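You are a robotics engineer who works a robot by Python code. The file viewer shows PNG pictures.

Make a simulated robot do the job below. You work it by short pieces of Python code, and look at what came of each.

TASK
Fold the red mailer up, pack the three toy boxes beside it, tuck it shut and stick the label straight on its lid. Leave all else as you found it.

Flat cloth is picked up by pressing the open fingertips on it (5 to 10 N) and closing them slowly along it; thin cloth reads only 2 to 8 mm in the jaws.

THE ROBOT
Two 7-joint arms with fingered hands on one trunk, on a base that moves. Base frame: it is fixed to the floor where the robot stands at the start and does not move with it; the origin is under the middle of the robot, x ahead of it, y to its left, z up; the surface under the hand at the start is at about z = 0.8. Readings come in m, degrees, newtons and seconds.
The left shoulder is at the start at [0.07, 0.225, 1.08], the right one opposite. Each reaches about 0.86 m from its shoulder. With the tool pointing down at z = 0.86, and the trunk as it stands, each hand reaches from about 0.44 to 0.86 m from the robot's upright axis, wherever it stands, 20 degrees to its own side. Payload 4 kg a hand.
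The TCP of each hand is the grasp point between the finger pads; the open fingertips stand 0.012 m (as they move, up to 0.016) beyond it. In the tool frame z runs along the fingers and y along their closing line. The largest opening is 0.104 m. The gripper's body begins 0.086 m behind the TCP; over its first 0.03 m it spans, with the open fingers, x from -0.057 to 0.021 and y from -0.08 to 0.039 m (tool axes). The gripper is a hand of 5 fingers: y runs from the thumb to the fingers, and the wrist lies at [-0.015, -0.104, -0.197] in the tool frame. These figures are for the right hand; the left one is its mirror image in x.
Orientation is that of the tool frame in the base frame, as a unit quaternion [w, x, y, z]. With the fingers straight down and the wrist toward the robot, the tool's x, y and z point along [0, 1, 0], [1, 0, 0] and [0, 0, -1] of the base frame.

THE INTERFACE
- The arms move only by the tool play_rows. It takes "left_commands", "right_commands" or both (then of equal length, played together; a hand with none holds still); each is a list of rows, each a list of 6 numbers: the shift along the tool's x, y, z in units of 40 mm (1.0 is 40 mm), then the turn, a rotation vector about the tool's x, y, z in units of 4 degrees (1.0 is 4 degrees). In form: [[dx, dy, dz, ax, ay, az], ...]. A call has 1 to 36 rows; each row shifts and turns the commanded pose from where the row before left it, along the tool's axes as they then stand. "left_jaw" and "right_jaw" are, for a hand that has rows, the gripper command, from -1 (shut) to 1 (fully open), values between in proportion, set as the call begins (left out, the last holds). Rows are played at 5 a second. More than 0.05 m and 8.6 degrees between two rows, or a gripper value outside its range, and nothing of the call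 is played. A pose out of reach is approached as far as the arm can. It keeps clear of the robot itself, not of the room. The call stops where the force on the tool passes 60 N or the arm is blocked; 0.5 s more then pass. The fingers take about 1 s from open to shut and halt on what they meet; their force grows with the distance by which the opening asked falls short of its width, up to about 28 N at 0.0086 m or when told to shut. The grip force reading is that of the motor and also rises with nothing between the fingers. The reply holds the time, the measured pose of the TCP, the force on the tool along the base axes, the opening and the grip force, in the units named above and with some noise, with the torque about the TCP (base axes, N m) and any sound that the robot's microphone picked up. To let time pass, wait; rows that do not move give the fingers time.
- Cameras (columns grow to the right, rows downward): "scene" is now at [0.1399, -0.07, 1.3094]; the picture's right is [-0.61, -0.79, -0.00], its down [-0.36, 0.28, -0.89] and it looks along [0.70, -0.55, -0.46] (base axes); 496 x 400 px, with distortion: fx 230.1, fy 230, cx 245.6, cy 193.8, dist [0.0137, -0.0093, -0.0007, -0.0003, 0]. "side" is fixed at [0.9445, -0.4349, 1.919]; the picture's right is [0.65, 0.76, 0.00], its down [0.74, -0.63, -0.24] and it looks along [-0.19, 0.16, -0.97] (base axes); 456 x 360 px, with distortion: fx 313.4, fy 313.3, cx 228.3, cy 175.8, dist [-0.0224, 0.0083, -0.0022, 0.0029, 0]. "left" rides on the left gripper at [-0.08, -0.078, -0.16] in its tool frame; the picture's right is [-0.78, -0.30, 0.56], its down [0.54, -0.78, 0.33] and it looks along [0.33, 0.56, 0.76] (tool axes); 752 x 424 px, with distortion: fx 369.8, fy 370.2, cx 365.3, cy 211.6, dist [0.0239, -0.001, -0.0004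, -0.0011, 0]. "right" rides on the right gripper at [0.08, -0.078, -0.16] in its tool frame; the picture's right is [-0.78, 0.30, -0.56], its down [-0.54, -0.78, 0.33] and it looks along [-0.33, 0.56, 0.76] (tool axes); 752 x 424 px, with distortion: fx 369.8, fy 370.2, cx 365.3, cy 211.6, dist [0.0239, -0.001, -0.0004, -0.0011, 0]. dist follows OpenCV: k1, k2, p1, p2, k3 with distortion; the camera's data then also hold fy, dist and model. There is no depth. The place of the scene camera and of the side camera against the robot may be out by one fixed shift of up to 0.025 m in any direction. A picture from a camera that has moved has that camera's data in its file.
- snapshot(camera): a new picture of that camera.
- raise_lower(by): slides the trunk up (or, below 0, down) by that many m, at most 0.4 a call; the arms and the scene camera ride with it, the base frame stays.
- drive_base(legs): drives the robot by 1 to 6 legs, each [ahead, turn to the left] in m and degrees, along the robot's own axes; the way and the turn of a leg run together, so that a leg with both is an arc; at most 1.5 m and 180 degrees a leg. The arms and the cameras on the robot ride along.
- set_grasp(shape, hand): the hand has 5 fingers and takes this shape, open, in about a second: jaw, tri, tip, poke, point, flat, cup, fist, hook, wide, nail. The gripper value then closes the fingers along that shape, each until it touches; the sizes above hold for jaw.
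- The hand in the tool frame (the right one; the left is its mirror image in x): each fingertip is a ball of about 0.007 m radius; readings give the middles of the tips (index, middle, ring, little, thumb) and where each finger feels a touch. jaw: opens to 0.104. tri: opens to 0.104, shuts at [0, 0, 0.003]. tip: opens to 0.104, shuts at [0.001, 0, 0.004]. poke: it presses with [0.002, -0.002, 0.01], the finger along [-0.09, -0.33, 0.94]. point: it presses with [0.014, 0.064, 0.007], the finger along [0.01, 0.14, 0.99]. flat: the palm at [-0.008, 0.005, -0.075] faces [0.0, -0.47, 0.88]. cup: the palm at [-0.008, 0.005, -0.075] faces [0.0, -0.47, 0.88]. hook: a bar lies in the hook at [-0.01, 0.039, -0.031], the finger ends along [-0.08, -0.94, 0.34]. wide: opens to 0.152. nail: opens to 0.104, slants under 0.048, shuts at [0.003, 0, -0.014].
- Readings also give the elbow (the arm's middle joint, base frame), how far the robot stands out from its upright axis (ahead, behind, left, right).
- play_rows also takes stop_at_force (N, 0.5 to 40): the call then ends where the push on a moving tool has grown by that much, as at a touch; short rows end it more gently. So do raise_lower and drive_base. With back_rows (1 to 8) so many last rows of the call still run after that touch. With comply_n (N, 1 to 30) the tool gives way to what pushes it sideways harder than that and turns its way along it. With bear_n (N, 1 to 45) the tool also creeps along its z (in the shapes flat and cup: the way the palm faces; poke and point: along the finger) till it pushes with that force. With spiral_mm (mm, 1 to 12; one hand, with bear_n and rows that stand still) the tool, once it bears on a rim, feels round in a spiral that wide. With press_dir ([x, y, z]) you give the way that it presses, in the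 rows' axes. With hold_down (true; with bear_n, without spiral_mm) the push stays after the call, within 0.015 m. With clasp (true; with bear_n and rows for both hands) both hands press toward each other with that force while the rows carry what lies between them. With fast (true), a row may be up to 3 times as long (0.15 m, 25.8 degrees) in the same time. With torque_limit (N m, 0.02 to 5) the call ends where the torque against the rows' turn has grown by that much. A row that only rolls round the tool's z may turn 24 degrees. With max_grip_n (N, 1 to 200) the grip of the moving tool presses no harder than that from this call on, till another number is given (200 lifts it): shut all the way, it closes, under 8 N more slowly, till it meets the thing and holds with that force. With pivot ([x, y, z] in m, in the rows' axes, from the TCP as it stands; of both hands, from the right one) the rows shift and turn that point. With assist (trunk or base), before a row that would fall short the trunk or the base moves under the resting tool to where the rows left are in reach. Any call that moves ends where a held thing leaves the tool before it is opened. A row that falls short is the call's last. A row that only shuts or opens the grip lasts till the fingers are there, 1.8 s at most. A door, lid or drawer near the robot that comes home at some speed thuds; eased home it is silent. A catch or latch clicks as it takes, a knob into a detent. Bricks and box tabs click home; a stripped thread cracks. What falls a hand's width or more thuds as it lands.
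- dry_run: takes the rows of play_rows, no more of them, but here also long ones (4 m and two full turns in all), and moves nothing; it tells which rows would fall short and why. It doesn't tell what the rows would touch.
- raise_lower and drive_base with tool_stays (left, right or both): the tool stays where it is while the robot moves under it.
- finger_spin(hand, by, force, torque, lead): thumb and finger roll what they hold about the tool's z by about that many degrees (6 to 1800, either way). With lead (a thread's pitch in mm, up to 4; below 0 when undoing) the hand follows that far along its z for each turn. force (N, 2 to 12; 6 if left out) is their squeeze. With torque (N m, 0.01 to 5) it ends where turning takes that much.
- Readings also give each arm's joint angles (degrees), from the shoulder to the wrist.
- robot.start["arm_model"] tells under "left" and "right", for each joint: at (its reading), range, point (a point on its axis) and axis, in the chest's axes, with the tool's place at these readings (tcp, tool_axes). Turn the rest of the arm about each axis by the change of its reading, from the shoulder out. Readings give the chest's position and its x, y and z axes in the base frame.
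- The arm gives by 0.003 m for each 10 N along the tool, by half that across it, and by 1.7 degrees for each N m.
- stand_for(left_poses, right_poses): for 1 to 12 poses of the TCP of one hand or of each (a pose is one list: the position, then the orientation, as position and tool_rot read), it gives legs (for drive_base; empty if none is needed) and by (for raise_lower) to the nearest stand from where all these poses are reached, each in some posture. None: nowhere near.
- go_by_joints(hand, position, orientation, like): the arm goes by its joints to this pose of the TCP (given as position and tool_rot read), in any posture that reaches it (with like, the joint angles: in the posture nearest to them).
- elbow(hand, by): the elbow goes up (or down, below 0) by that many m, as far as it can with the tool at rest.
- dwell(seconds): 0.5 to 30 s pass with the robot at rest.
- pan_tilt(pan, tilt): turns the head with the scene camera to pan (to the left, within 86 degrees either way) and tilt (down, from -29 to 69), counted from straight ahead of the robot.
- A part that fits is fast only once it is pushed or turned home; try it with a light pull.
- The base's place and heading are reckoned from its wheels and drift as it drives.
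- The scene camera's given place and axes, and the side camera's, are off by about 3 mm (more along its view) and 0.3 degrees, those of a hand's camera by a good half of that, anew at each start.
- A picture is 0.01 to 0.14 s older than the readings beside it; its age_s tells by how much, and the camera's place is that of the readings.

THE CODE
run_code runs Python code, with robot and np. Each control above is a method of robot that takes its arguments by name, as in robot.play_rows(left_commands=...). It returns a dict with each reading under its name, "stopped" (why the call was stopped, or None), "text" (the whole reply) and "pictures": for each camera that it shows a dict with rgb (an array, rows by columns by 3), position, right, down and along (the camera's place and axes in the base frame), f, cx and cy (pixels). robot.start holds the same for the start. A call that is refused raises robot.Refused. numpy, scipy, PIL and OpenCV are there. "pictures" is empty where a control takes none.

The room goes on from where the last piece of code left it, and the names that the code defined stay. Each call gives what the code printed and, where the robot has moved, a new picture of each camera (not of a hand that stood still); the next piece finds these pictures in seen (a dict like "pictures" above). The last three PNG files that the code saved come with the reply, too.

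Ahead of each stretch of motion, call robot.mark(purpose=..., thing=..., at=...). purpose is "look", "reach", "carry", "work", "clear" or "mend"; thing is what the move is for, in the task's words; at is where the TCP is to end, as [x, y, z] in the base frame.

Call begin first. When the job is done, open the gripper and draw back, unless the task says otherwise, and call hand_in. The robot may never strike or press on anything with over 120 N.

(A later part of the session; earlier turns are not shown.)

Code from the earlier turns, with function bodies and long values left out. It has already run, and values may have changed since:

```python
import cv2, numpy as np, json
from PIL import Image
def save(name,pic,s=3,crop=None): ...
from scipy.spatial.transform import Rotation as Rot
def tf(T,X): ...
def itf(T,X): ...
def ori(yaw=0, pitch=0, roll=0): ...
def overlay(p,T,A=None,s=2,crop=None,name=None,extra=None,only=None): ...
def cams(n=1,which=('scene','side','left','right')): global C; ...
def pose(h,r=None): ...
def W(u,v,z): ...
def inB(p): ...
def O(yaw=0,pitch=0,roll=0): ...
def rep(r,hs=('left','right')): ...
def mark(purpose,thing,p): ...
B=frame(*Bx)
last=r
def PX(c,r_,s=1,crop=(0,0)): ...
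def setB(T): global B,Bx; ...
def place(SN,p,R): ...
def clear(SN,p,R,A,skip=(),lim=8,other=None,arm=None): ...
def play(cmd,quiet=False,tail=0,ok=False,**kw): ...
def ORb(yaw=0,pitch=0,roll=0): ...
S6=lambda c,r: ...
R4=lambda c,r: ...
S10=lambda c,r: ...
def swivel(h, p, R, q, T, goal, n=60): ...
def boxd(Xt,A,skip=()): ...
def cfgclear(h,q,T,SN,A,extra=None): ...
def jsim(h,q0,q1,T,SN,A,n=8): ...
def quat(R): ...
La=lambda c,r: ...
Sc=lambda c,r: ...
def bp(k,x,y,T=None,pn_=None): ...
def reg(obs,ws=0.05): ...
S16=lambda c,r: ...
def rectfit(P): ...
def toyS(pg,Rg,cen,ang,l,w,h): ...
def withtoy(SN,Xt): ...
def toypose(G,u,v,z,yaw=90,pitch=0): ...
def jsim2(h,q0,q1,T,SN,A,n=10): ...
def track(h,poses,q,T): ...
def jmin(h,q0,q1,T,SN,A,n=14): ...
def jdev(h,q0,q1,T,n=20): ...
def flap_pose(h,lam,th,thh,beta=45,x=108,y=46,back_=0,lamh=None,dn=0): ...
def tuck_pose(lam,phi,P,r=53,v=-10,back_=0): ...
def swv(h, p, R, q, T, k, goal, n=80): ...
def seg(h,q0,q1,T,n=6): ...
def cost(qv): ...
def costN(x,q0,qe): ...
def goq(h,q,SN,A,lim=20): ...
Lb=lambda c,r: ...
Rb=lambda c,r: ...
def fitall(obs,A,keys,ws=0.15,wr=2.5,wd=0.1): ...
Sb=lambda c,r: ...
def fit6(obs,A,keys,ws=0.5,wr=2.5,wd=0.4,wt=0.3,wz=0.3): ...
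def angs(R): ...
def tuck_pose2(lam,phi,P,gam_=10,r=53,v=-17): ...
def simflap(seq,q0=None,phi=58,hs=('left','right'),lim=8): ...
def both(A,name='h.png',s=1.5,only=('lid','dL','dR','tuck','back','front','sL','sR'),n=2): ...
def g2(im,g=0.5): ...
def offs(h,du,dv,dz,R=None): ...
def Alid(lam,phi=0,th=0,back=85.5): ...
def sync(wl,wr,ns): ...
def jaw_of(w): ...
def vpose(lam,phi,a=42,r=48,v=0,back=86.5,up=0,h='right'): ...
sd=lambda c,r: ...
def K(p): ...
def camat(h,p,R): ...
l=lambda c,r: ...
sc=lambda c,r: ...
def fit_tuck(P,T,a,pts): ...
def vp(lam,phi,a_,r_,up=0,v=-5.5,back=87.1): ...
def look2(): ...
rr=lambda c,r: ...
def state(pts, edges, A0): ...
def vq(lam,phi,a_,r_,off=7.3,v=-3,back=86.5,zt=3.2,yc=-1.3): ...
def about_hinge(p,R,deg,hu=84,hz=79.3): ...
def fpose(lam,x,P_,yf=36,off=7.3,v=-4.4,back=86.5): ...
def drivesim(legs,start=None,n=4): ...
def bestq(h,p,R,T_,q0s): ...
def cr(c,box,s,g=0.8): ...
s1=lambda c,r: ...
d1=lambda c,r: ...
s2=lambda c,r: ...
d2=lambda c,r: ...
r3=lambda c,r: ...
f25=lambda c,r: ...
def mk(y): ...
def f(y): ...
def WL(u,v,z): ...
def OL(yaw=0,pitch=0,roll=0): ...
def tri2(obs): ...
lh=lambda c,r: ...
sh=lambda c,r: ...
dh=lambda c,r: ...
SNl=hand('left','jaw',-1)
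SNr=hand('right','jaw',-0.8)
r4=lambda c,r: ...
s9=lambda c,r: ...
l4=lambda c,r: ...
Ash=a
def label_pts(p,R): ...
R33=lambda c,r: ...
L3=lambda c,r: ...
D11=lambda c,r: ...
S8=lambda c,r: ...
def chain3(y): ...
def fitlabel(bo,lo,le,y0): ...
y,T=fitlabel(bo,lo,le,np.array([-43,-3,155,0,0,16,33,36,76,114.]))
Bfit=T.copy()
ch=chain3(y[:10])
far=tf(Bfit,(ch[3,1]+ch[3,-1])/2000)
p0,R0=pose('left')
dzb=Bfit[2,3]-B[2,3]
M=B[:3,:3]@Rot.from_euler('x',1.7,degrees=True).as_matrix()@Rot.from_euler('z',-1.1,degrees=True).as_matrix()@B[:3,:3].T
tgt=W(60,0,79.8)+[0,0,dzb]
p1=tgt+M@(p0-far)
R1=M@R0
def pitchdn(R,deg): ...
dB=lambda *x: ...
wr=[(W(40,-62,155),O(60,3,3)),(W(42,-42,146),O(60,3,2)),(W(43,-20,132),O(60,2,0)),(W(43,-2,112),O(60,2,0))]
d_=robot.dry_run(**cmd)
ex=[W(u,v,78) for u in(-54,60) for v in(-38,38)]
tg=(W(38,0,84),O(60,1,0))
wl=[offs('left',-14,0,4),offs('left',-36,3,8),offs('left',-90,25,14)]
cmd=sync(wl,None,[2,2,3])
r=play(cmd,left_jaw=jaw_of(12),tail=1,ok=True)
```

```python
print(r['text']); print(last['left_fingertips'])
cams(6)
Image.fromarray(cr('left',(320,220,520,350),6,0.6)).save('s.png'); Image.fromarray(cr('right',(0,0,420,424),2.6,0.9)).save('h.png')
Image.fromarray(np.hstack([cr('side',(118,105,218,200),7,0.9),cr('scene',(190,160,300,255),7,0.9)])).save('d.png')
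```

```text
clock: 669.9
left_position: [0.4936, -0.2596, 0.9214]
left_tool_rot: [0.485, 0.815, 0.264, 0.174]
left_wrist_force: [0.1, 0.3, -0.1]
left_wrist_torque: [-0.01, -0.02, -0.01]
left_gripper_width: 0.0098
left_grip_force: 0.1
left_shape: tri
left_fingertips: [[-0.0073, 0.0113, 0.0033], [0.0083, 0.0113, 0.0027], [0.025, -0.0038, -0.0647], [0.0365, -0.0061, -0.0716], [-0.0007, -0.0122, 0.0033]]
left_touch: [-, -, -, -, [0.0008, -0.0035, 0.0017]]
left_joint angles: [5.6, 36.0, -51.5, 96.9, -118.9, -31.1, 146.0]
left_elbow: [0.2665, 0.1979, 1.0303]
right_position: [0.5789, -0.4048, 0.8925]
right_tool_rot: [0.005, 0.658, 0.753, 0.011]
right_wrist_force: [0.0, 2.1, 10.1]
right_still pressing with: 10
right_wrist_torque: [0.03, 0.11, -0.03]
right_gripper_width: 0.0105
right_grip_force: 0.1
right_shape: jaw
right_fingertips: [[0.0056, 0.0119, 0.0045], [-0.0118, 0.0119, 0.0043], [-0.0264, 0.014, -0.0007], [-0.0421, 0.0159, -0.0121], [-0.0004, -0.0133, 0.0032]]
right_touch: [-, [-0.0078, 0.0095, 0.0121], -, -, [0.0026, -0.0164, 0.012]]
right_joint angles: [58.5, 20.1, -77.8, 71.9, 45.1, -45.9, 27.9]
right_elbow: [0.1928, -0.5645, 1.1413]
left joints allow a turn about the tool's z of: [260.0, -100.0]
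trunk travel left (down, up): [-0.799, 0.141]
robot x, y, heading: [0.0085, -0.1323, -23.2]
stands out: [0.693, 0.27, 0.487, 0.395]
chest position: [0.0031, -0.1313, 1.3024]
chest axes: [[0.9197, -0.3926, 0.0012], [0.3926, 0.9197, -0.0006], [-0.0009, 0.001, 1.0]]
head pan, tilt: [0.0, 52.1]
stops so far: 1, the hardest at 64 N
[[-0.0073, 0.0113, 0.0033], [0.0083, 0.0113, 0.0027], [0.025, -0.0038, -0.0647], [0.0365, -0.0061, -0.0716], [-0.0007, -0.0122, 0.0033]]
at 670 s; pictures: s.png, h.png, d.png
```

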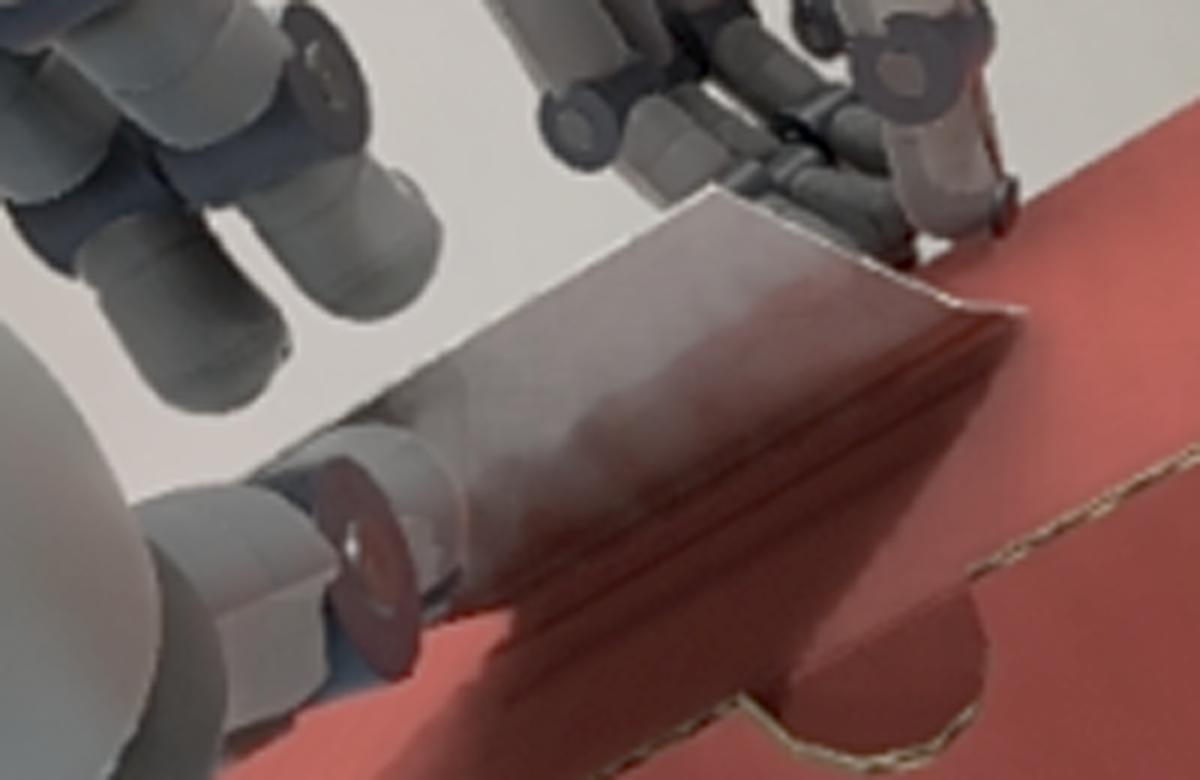

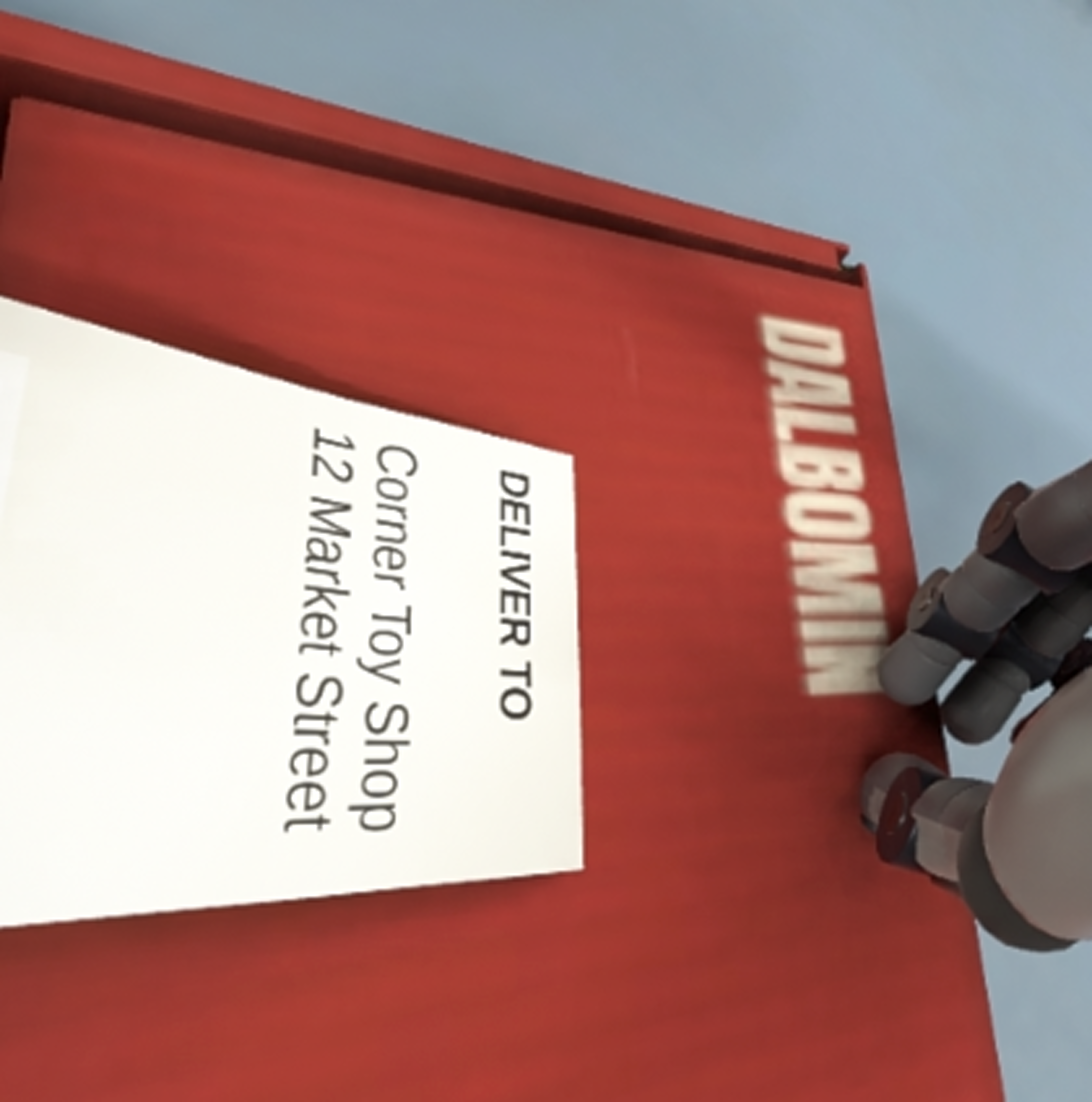

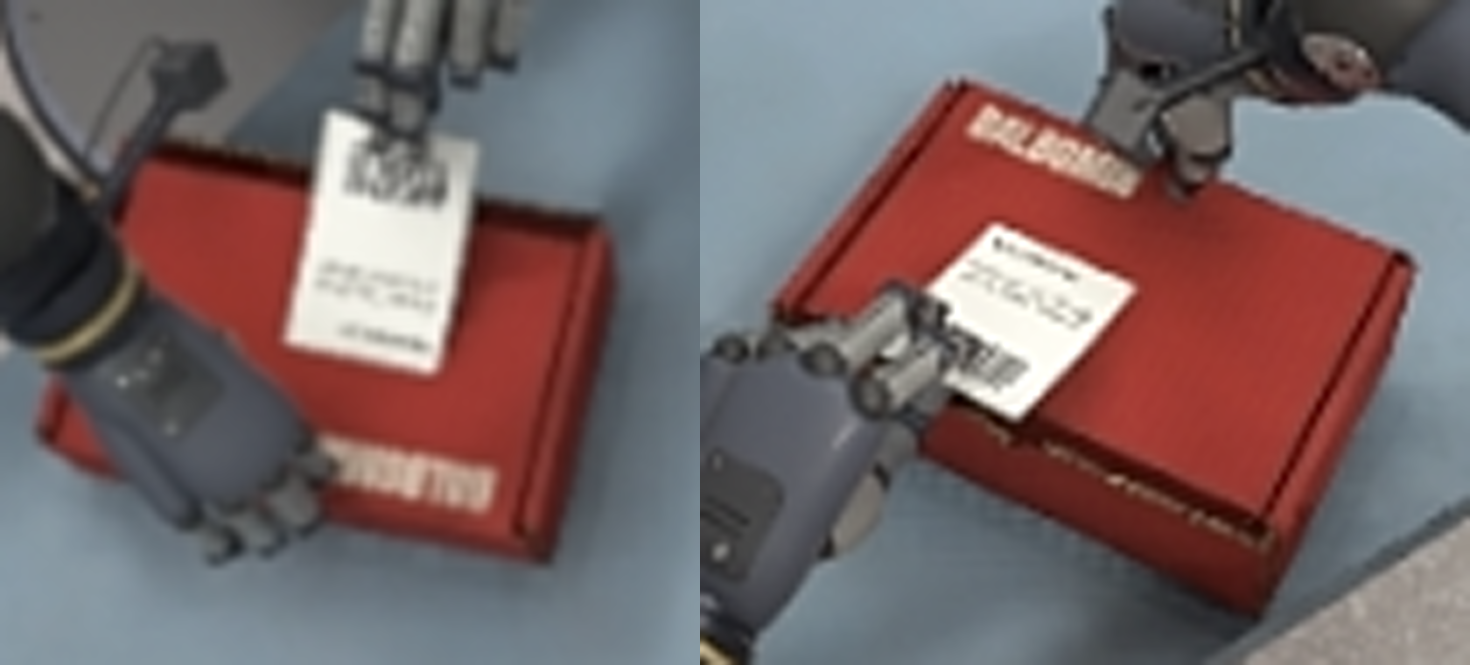

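```python
R26=lambda c,r:PX(c,r,2.6,(0,0)); L6=lambda c,r:PX(c,r,6,(320,220)); D7=lambda c,r:PX(c,r,7,(118,105)); S7=lambda c,r:PX(c-700,r,7,(190,160)); L25=lambda c,r:PX(c,r,2.5,(280,180))
bo=[('right','lid',155.5,114.5,R26(13,98)),('right','back',78.5,123,R26(862,266)),('right','lid',0,114.5,R26(864,288)),
('side','lid',155.5,114.5,D7(577,239)),('side','back',0,123,D7(548,563)),('side','lid',0,114.5,D7(510,532)),('side','back',78.5,-123,D7(42,437)),
('left','front',-77.5,11,L6(742,700)),('left','front',-77.5,-11,L6(970,576)),('left','front',-77.5,-123,L25(1130,25)),
('scene','front',0,-123,S7(1256,619)),('scene','back',78.5,123,S7(960,82)),('scene','back',78.5,-123,S7(1402,252)),('scene','lid',155.5,-114.5,S7(1259,517))]
lo=[('right',3,-1,R26(583,870)),('right',3,1,R26(572,455)),('left',0,-1,L6(712,185)),('left',3,-1,L6(1027,311)),('side',0,-1,D7(326,110)),('side',0,1,D7(480,143)),('side',3,-1,D7(283,343)),('side',3,1,D7(437,376)),('scene',0,-1,S7(1017,421)),('scene',3,-1,S7(1138,287)),('scene',3,1,S7(995,221))]
le=[('right',-1,R26(5,926)),('right',-1,R26(300,899)),('right',1,R26(5,297)),('right',1,R26(300,385)),('left',-1,L6(870,262)),('left',-1,L6(955,304))]
Bk=B.copy(); d=np.eye(4); d[:2,3]=[-0.036,0.008]; setB(B@d)
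y,T=fitlabel(bo,lo,le,np.array([-100,15,120,0,0,28,22,12,76,114.]))
ch=chain3(y[:10]); p,R=pose('left')
for k in((0,-1),(0,1),(1,-1),(1,1),(3,-1),(3,1)): print(k,'tool',(R.T@(tf(T,ch[k]/1000)-p)*1000).round(1))
print('box moved',(itf(Bk,T[:3,3])*1000).round(1))
```

```text
near edge u,v,z, yaw, roll, slopes, W, L [-100.    24.7  116.6   -1.3   -0.6   22.9   20.9   14.    77.3  115.9] box [ 0.3 -6.2  1.7 -1.7]
cams [-0.9  1.   0.   0.  -0.1 -0.   1.5 -0.6 -0.  -2.  -2.6 -0.8 -0.2 -0.4
  0.4  0.2  0.7  1.2]
[-0.5  0.2  0.  -0.5  0.6  0.9  0.1  0.3 -0.6  0.2 -0.2  0.1 -0.3  1.
 -0.1  0.3 -0.   1.1 -0.4 -0.8 -0.  -0.6 -0.  -0.2  1.2  0.5  0.1 -0.4
  0.1  0.1  0.1 -0.1  0.4 -0.3  0.2 -0.1  0.5 -0.   0.2 -0.2  0.4 -0.5
 -0.2 -0.6 -0.4 -0.  -0.1  0.2 -0.1  0.8  0.2  0.2  0.2 -0.3 -0.3  0.3
 -0.9 -2.2  2.6  0.1]
{(0, -1): [-100.9, -14.0, 117.0], (0, 1): [-99.1, 63.3, 116.2], (3, -1): [8.2, -16.9, 78.8], (3, 1): [10.0, 60.4, 78.0]}
(0, -1) tool [-39.8  -6.2  -3. ]
(0, 1) tool [37.5 -9.6 -3.1]
(1, -1) tool [-39.6  -2.8  35.4]
(1, 1) tool [37.7 -6.2 35.3]
(3, -1) tool [-38.8  11.2 111.2]
(3, 1) tool [ 38.4   7.8 111.2]
box moved [-35.7   1.8  -1.7]
at 670 s; pictures: none, as the robot has not moved
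```

```python
setB(T); dzb=T[2,3]-B[2,3]
mark('mend','label',W(-36,0,140))
r=play(dict(left_commands=[[0]*6]*2),left_jaw=-1,max_grip_n=9); print(r['left_fingertips'],r.get('left_touch'))
assert r['left_grip_force']>5
p0,R0=pose('left'); print(inB(p0))
R1=B[:3,:3]@ori(0,78,0)
wl=[(W(-88,20,131),B[:3,:3]@ori(-0.5,72,0)),(W(-62,8,143),R1),(W(-38,1,143),R1)]
wr=[offs('right',0,-2,12),(W(56,-32,128),O(60,2,1)),(W(44,-58,148),O(60,3,3))]
r=play(sync(wl,wr,[3,2,2]),tail=3,ok=True)
cams(6)
Image.fromarray(cr('right',(30,50,390,424),3.3,0.9)).save('h.png'); Image.fromarray(cr('left',(330,220,752,424),3,0.7)).save('s.png'); Image.fromarray(cr('side',(118,110,218,200),11,0.9)).save('d.png')
```

```text
t 671.0 stopped: None base [0.0085, -0.1323, -23.2] chest z 1.3024
  > left_mean force: [-0.16, 0.04, 0.05]
  > left_touch: [[-0.0091, 0.0005, 0.0029], [0.0074, 0.0006, 0.0024], -, -, [-0.0004, 0.0004, 0.0029]]
  > right_mean force: [0.27, 1.76, 9.66]
  > right_still pressing with: 10
  > right_touch: [-, -, -, -, [0.0033, -0.0154, 0.0125]]
  > left joints allow a turn about the tool's z of: [260.0, -100.0]
  > stops so far: 1, the hardest at 64 N
  left tcp [-93.5  25.4 120.3] F [-1.  -0.4  0.1] w 0.0 g 9.3 idx [-87.7  16.  123.6] thumb [-95.3  25.7 114.8] q [   6   36  -51   97 -119  -31  146] elb [-591.  140.  229.]
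[[-0.009, 0.0061, 0.0039], [0.0085, 0.0062, 0.0031], [0.0253, -0.0066, -0.0584], [0.0357, -0.0074, -0.0644], [0.0001, -0.0057, 0.001]] [[-0.0091, 0.0005, 0.0029], [0.0074, 0.0006, 0.0024], None, None, [-0.0004, 0.0004, 0.0029]]
[-93.5  25.4 120.3]
t 673.9 stopped: None base [0.0085, -0.1323, -23.2] chest z 1.3044
  > left_mean force: [0.17, 0.16, 0.0]
  > left_touch: [[-0.009, -0.0002, 0.0034], [0.0092, 0.0002, 0.0029], -, -, [-0.0002, 0.0006, 0.0031]]
  > right_mean force: [-0.08, 0.0, 0.06]
  > left joints allow a turn about the tool's z of: [260.0, -110.0]
  > right joints allow a turn about the tool's z of: [170.0, -120.0]
  > stops so far: 1, the hardest at 64 N
  left tcp [-37.5   1.9 143.3] F [-0.5  0.3 -0.5] w 0.0 g 8.9 idx [-32.4  -7.1 148.4] thumb [-37.7   2.  137.5] q [  14   24  -57   81 -130  -49  155] elb [-522.  103.  205.]
  right tcp [ 45.  -59.5 140.1] F [-0.4 -0.7 -0.8] w 0.012 g 0.1 idx [ 46.  -46.2 136.4] thumb [ 38.1 -70.3 136.7] q [ 58  34 -75  93  47 -51  31] elb [ -40. -474.  354.]
at 674 s; pictures: scene, right, left, side, h.png, s.png, d.png
```

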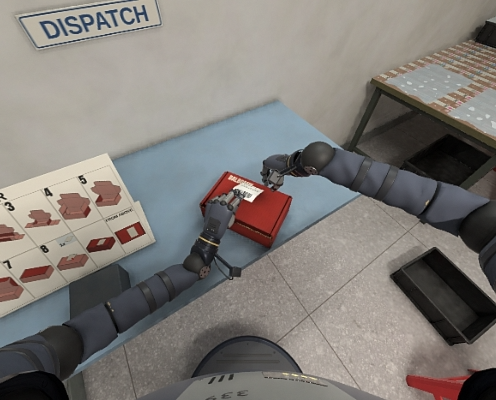

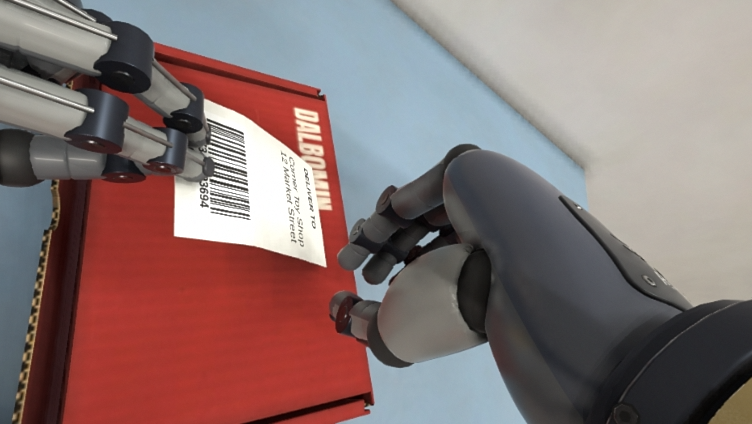

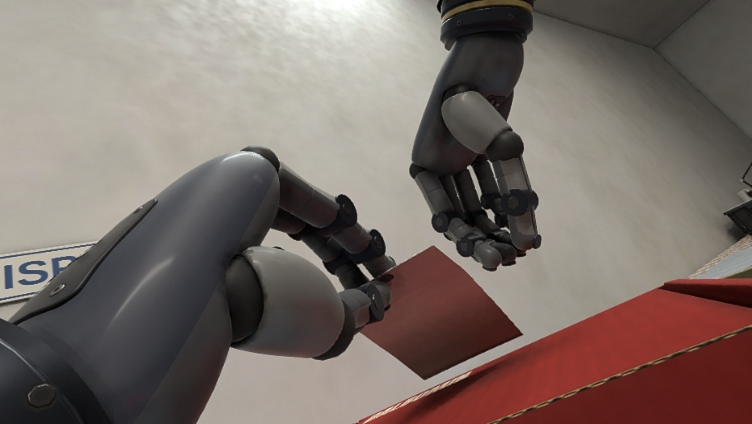

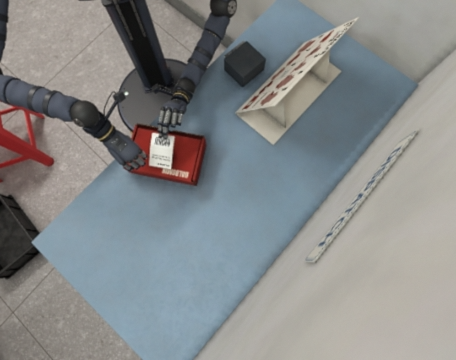

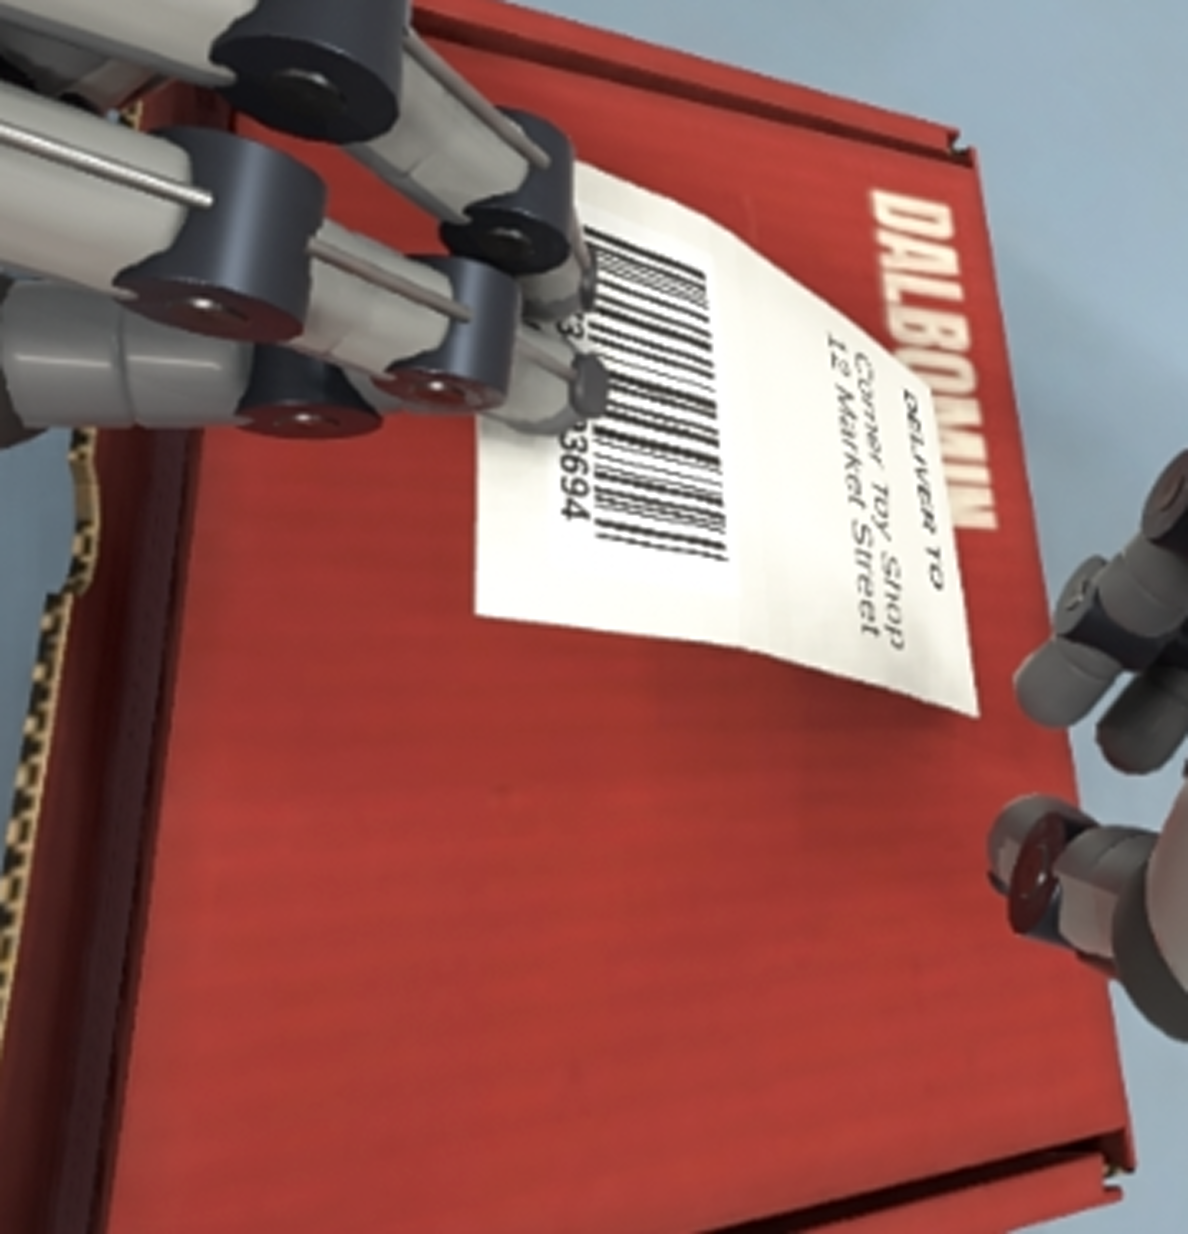

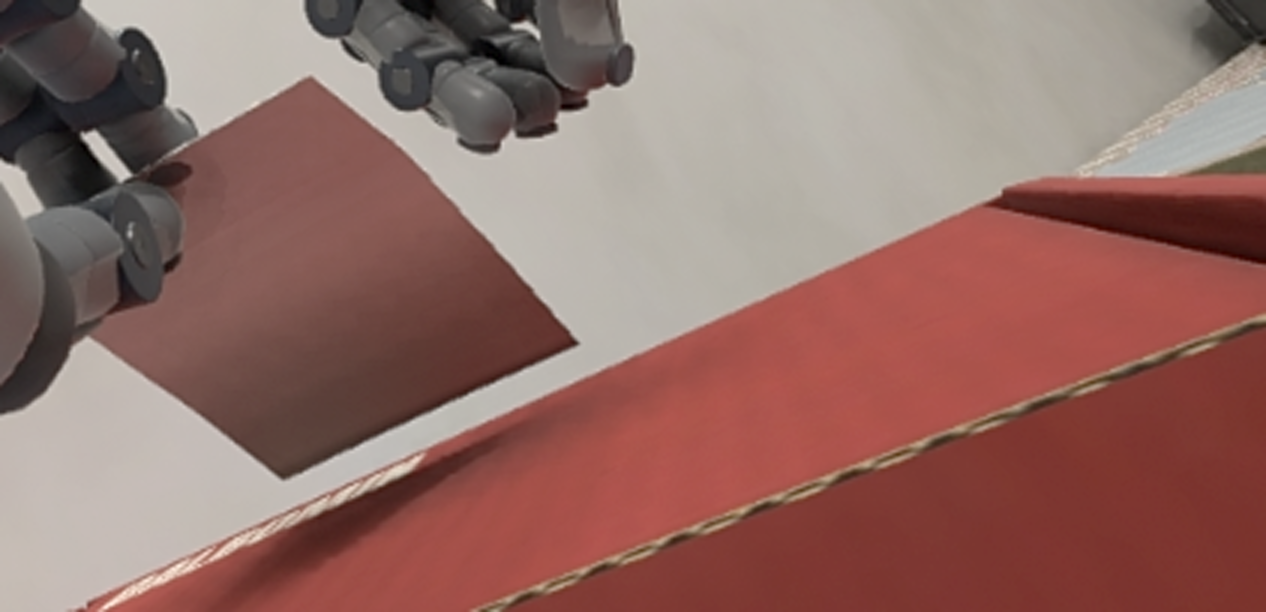

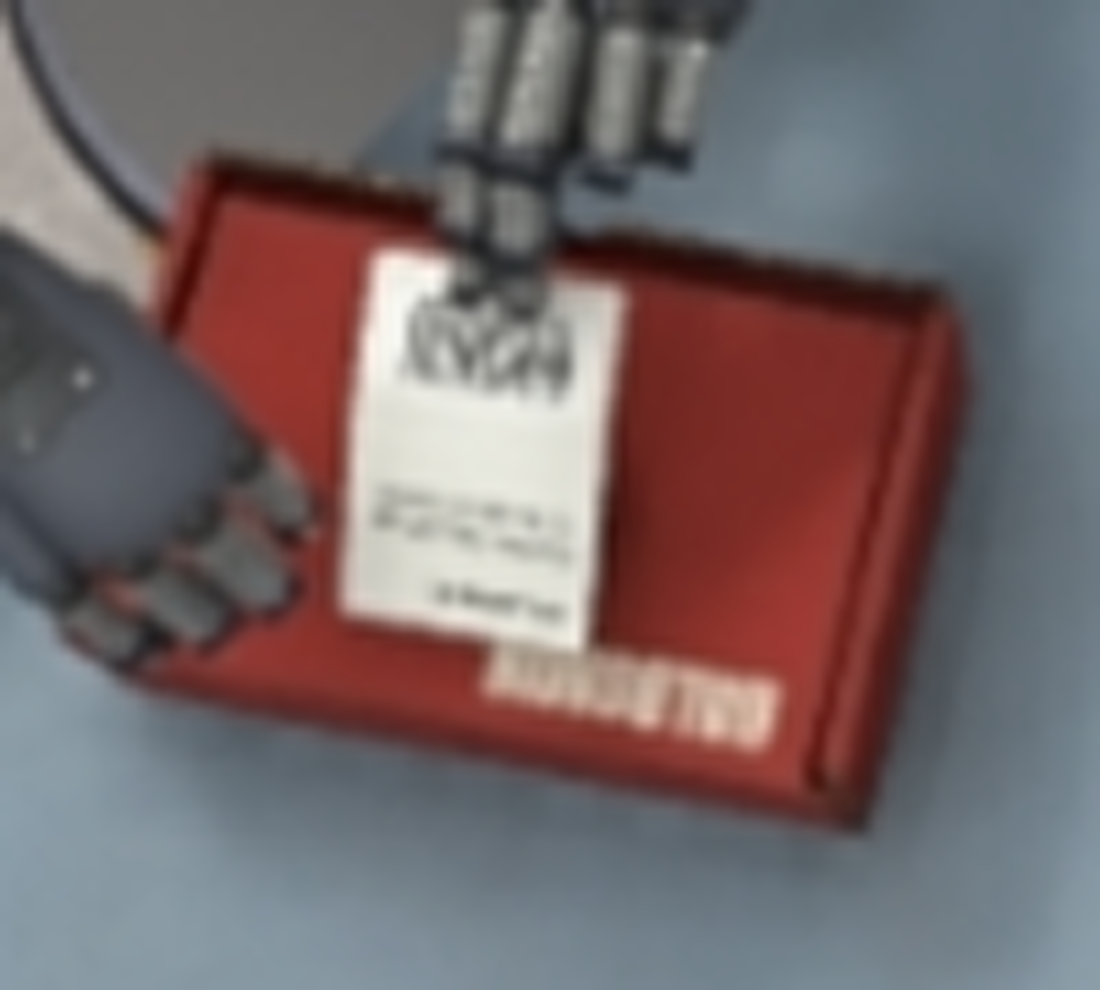

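```python
D11=lambda c,r:PX(c,r,11,(118,110))
bo=[('right','back',78.5,-123,R33(1133,1166)),('right','back',78.5,123,R33(970,150)),('right','lid',0,-114.5,R33(1125,1130)),('right','front',-77.5,-11,R33(58,598)),('right','lid',0,114.5,R33(974,168)),
('side','lid',155.5,-114.5,D11(220,194)),('side','lid',155.5,114.5,D11(919,326)),('side','back',0,123,D11(866,828)),('side','lid',0,114.5,D11(803,788)),('left','back',78.5,-123,L3(1003,196))]
lo=[('right',0,-1,R33(476,613)),('right',3,-1,R33(979,717)),('right',3,1,R33(929,386)),('left',0,-1,L3(310,77)),('left',3,-1,L3(578,343)),('left',3,1,L3(285,479)),('side',0,-1,D11(370,248)),('side',0,1,D11(627,290)),('side',3,-1,D11(338,611)),('side',3,1,D11(586,652))]
le=[('right',-1,R33(742,647)),('right',-1,R33(620,631)),('right',-1,R33(860,681)),('right',1,R33(705,214)),('right',1,R33(820,297)),('right',1,R33(600,170)),('left',-1,L3(405,152)),('left',-1,L3(485,236)),('left',1,L3(160,385))]
y,T=fitlabel(bo,lo,le,np.array([-43,0,146,0,0,16,33,36,77,115.]))
```

```text
near edge u,v,z, yaw, roll, slopes, W, L [-40.8   1.6 145.1   0.6  -0.2  18.6  33.5  37.4  76.9 114.8] box [ 2.   0.2  0.2 -1.7]
cams [-0.1 -0.1 -0.2 -0.1 -0.2  0.1  1.1 -1.8 -3.7 -0.   0.  -0.  -2.9  0.8
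  0.9  2.4 -0.6  0.8]
[ 0.3  0.1  0.2 -0.5  0.1 -3.4 -0.3 -0.3 -0.2  1.1  0.1  0.3 -0.8 -0.2
 -0.7  0.5 -0.1 -0.3  0.7 -0.4 -0.1  0.2 -0.   0.6  0.2  0.6  0.3 -0.2
 -0.3 -0.3 -0.3  0.3  0.7 -0.  -0.   0.1  0.6 -0.1 -0.   0.1 -0.  -0.2
  0.4 -0.1 -0.1  0.4 -0.2 -0.6  0.1 -0.8 -0.2 -0.2 -0.4]
{(0, -1): [-40.4, -36.9, 145.3], (0, 1): [-41.3, 40.0, 145.0], (3, -1): [58.2, -36.0, 88.8], (3, 1): [57.3, 40.9, 88.5]}
at 674 s; pictures: none, as the robot has not moved
```

```python
Bfit=T.copy(); ch=chain3(y[:10]); far=tf(Bfit,(ch[3,1]+ch[3,-1])/2000)
p0,R0=pose('left'); setB(Bfit); dzb=Bfit[2,3]-B[2,3]
M=B[:3,:3]@Rot.from_euler('z',-0.6,degrees=True).as_matrix()@B[:3,:3].T
tgt=W(60,0,79.8)+[0,0,dzb]; p1=tgt+M@(p0-far); R1=M@R0
wl=[(p1,R1),(p1+dB(-7,0,-14),pitchdn(R1,8)),(p1+dB(-10,0,-27),pitchdn(R1,17))]
wr=[(W(42,-40,138),O(60,1,2)),(W(42,-18,124),O(60,-1,0)),(W(40,-1,104),O(60,-2,0))]
for (p,R),(p2,R2) in zip(wl,wr):
    Xo,ro,_=place(SNr,p2,R2); print(inB(p),clear(SNl,p,R,Ash,lim=45,other=(Xo,ro)))
mark('carry','label',wl[-1][0])
r=play(sync(wl,wr,[2,3,3]),right_jaw=jaw_of(16))
tg=(W(40,0,84),O(60,-2,0)); mark('work','label',tg[0])
r=play(sync(None,[tg],[4]),stop_at_force=5,ok=True)
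r=play(dict(right_commands=[[0]*6]*5),bear_n=12,hold_down=True,ok=True); rep(r,('left',))
cams(4); ex=[W(u,v,78) for u in(-54,60) for v in(-38,38)]
overlay(C['right'],B,Ash,1.6,name='h.png',only=('lid',),extra=ex); save('s.png',g2(C['left']['rgb'],0.7),2.5,(280,180,752,424))
```

```text
[-37.2   0.3 134.5] front/thumb:21 lid/thumb:28 tuck/thumb:28 table/wrist:33
[-44.2   0.3 120.5] front/thumb:18 lid/thumb:23 tuck/thumb:23
[-47.2   0.3 107.5] front/thumb:14 lid/thumb:15 tuck/thumb:16
t 675.9 stopped: None base [0.0085, -0.1323, -23.2] chest z 1.3046
  > left_touch: [[-0.0088, 0.0007, 0.0022], [0.0096, 0.0004, 0.0026], -, -, [-0.0002, 0.0003, 0.003]]
  > left joints allow a turn about the tool's z of: [270.0, -70.0]
  > right joints allow a turn about the tool's z of: [110.0, -70.0]
  > stops so far: 1, the hardest at 64 N
  left tcp [-47.1   1.1 108. ] F [-0.6 -0.6 -0.5] w 0.0 g 9.6 idx [-41.6  -7.3 109.9] thumb [-49.    1.1 102.5] q [   8   25  -49   90 -119  -27  143] elb [-558.  101.  199.]
  right tcp [ 40.2  -0.1 105.5] F [-0.  -1.  -0.9] w 0.0167 g 0.0 idx [ 42.7  16.3 100.7] thumb [ 32.6 -14.  103.2] q [ 60  20 -79  77  46 -52  30] elb [ -50. -396.  348.]
t 677.4 stopped: stopped in row 4 (right hand): the force on the tool changed by as much as was asked; the commanded pose now lies on the row's line, as far along as the tool got base [0.0085, -0.1323, -23.2] chest z 1.303
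  > left_touch: [[-0.0083, -0.0001, 0.0028], [0.0084, -0.0006, 0.0034], -, -, [-0.0001, -0.0007, 0.0023]]
  > right_touch: [[0.0087, 0.016, 0.0114], -, -, -, -]
  > right joints allow a turn about the tool's z of: [100.0, -70.0]
  > stops so far: 1, the hardest at 64 N
  > stopped in row 4 (right hand): the force on the tool changed by as much as was asked; the commanded pose now lies on the row's line, as far along as the tool got
  right tcp [39.3  0.3 93.4] F [ 0.  -0.1  0.6] w 0.0172 g 0.2 idx [41.8 16.7 88.5] thumb [ 31.8 -13.7  91.2] q [ 59  19 -79  75  46 -51  28] elb [ -54. -392.  341.]
t 678.9 stopped: None base [0.0085, -0.1323, -23.2] chest z 1.3045
  > left_mean force: [0.26, -0.19, -0.26]
  > left_touch: [[-0.0089, 0.0002, 0.0028], [0.0092, 0.0003, 0.0025], -, -, [0.0004, 0.0, 0.0029]]
  > right_mean force: [-0.17, 0.08, 8.79]
  > right_still pressing with: 12
  > right_touch: [[0.0089, 0.0138, 0.0109], [-0.0102, 0.0115, 0.0109], -, -, -]
  > right joints allow a turn about the tool's z of: [100.0, -70.0]
  > stops so far: 1, the hardest at 64 N
  right tcp [40.5  0.4 90.9] F [ 0.5  0.1 10.8] w 0.0181 g 0.0 idx [42.2 15.6 87.8] thumb [ 32.9 -13.6  88.6] q [ 58  19 -79  75  45 -50  28] elb [ -56. -394.  340.]
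t 678.9 stopped: None base [0.0085, -0.1323, -23.2] chest z 1.3045
  > left_mean force: [0.26, -0.19, -0.26]
  > left_touch: [[-0.0089, 0.0002, 0.0028], [0.0092, 0.0003, 0.0025], -, -, [0.0004, 0.0, 0.0029]]
  > right_mean force: [-0.17, 0.08, 8.79]
  > right_still pressing with: 12
  > right_touch: [[0.0089, 0.0138, 0.0109], [-0.0102, 0.0115, 0.0109], -, -, -]
  > right joints allow a turn about the tool's z of: [100.0, -70.0]
  > stops so far: 1, the hardest at 64 N
  left tcp [-48.4  -0.5 106.9] F [ 0.4  0.7 -0.1] w 0.0 g 8.7 idx [-42.8 -10.1 109.2] thumb [-50.3  -0.4 101.4] q [   8   25  -49   90 -119  -27  143] elb [-554.  100.  203.]
at 679 s; pictures: scene, right, left, side, h.png, s.png
```

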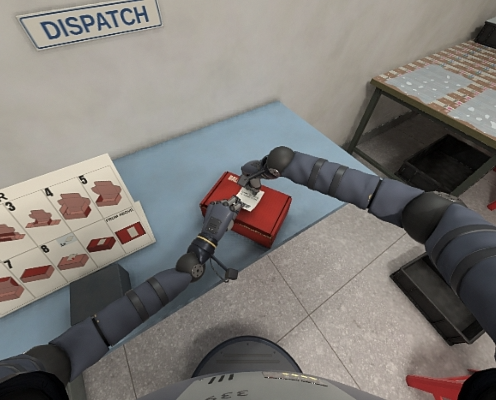

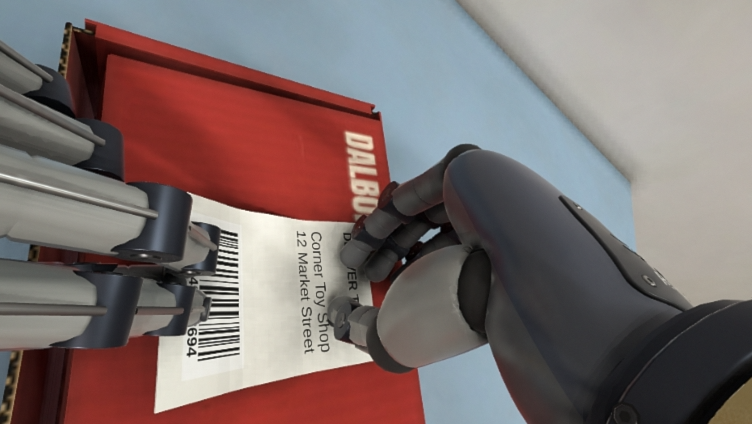

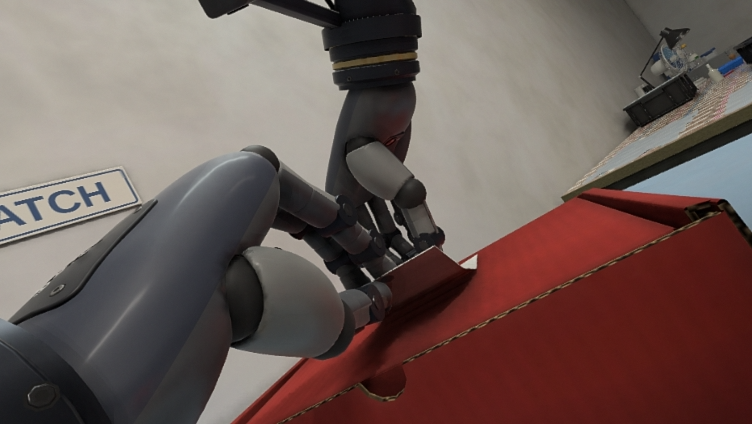

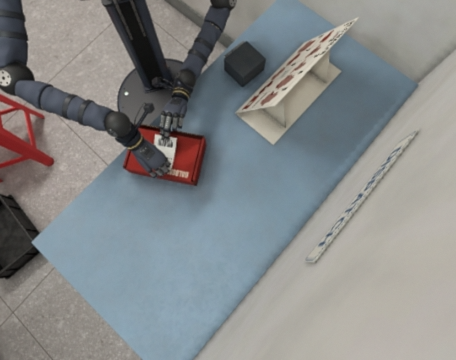

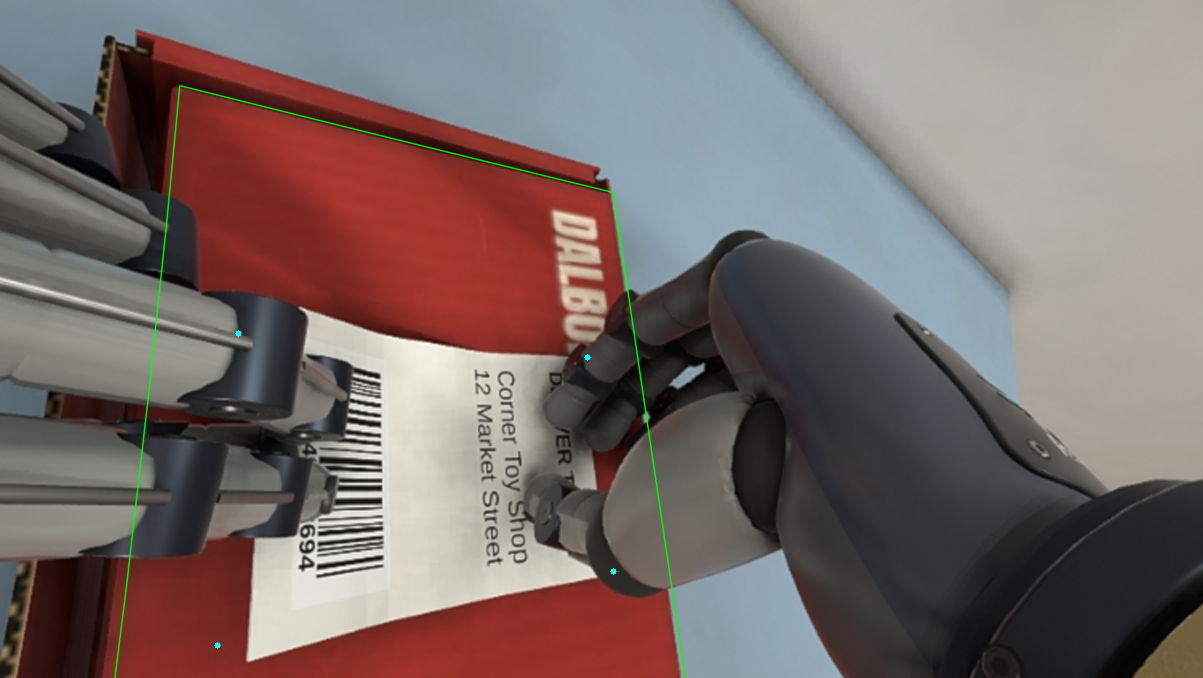

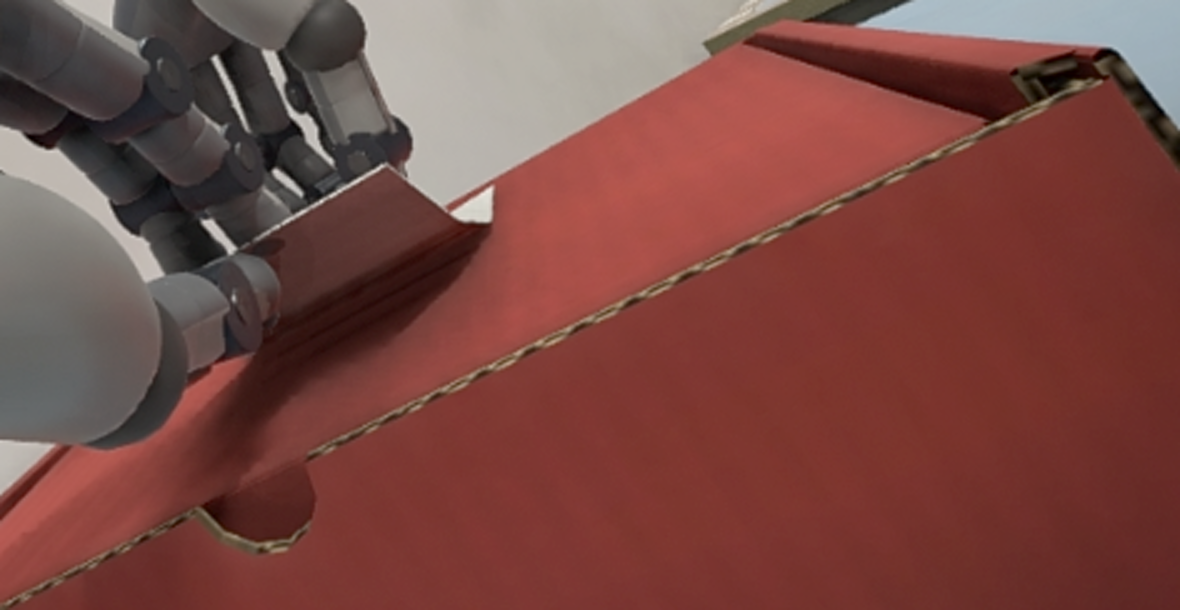

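```python
mark('clear','label',W(-110,10,118))
r=play(dict(left_commands=[[0]*6]*5),left_jaw=jaw_of(19),ok=True); print(r['left_fingertips'])
cams(4)
overlay(C['right'],B,Ash,1.6,name='h.png',only=('lid',),extra=ex); save('s.png',g2(C['left']['rgb'],0.6),5,(310,220,530,370))
```

```text
t 681.9 stopped: None base [0.0085, -0.1323, -23.2] chest z 1.3042
  > left_mean force: [0.46, -0.47, -0.14]
  > left_touch: [-, -, -, -, [-0.0004, -0.0104, 0.0039]]
  > right_mean force: [-1.19, 0.05, 12.51]
  > right_still pressing with: 12
  > right_touch: [[0.0089, 0.0146, 0.0123], [-0.0106, 0.0132, 0.012], -, -, -]
  > left joints allow a turn about the tool's z of: [270.0, -70.0]
  > stops so far: 1, the hardest at 64 N
  left tcp [-48.   -0.2 107.3] F [-1.1 -0.8  0.6] w 0.0182 g 0.0 idx [-35.9  -9.8 120.2] thumb [-52.7  -1.1  90.4] q [   8   25  -49   90 -119  -27  143] elb [-556.  100.  202.]
[[-0.0095, 0.0171, 0.0045], [0.0093, 0.0163, 0.0041], [0.025, -0.0071, -0.0565], [0.0358, -0.0085, -0.0626], [-0.0009, -0.0171, 0.004]]
at 682 s; pictures: scene, left, side, h.png, s.png
```

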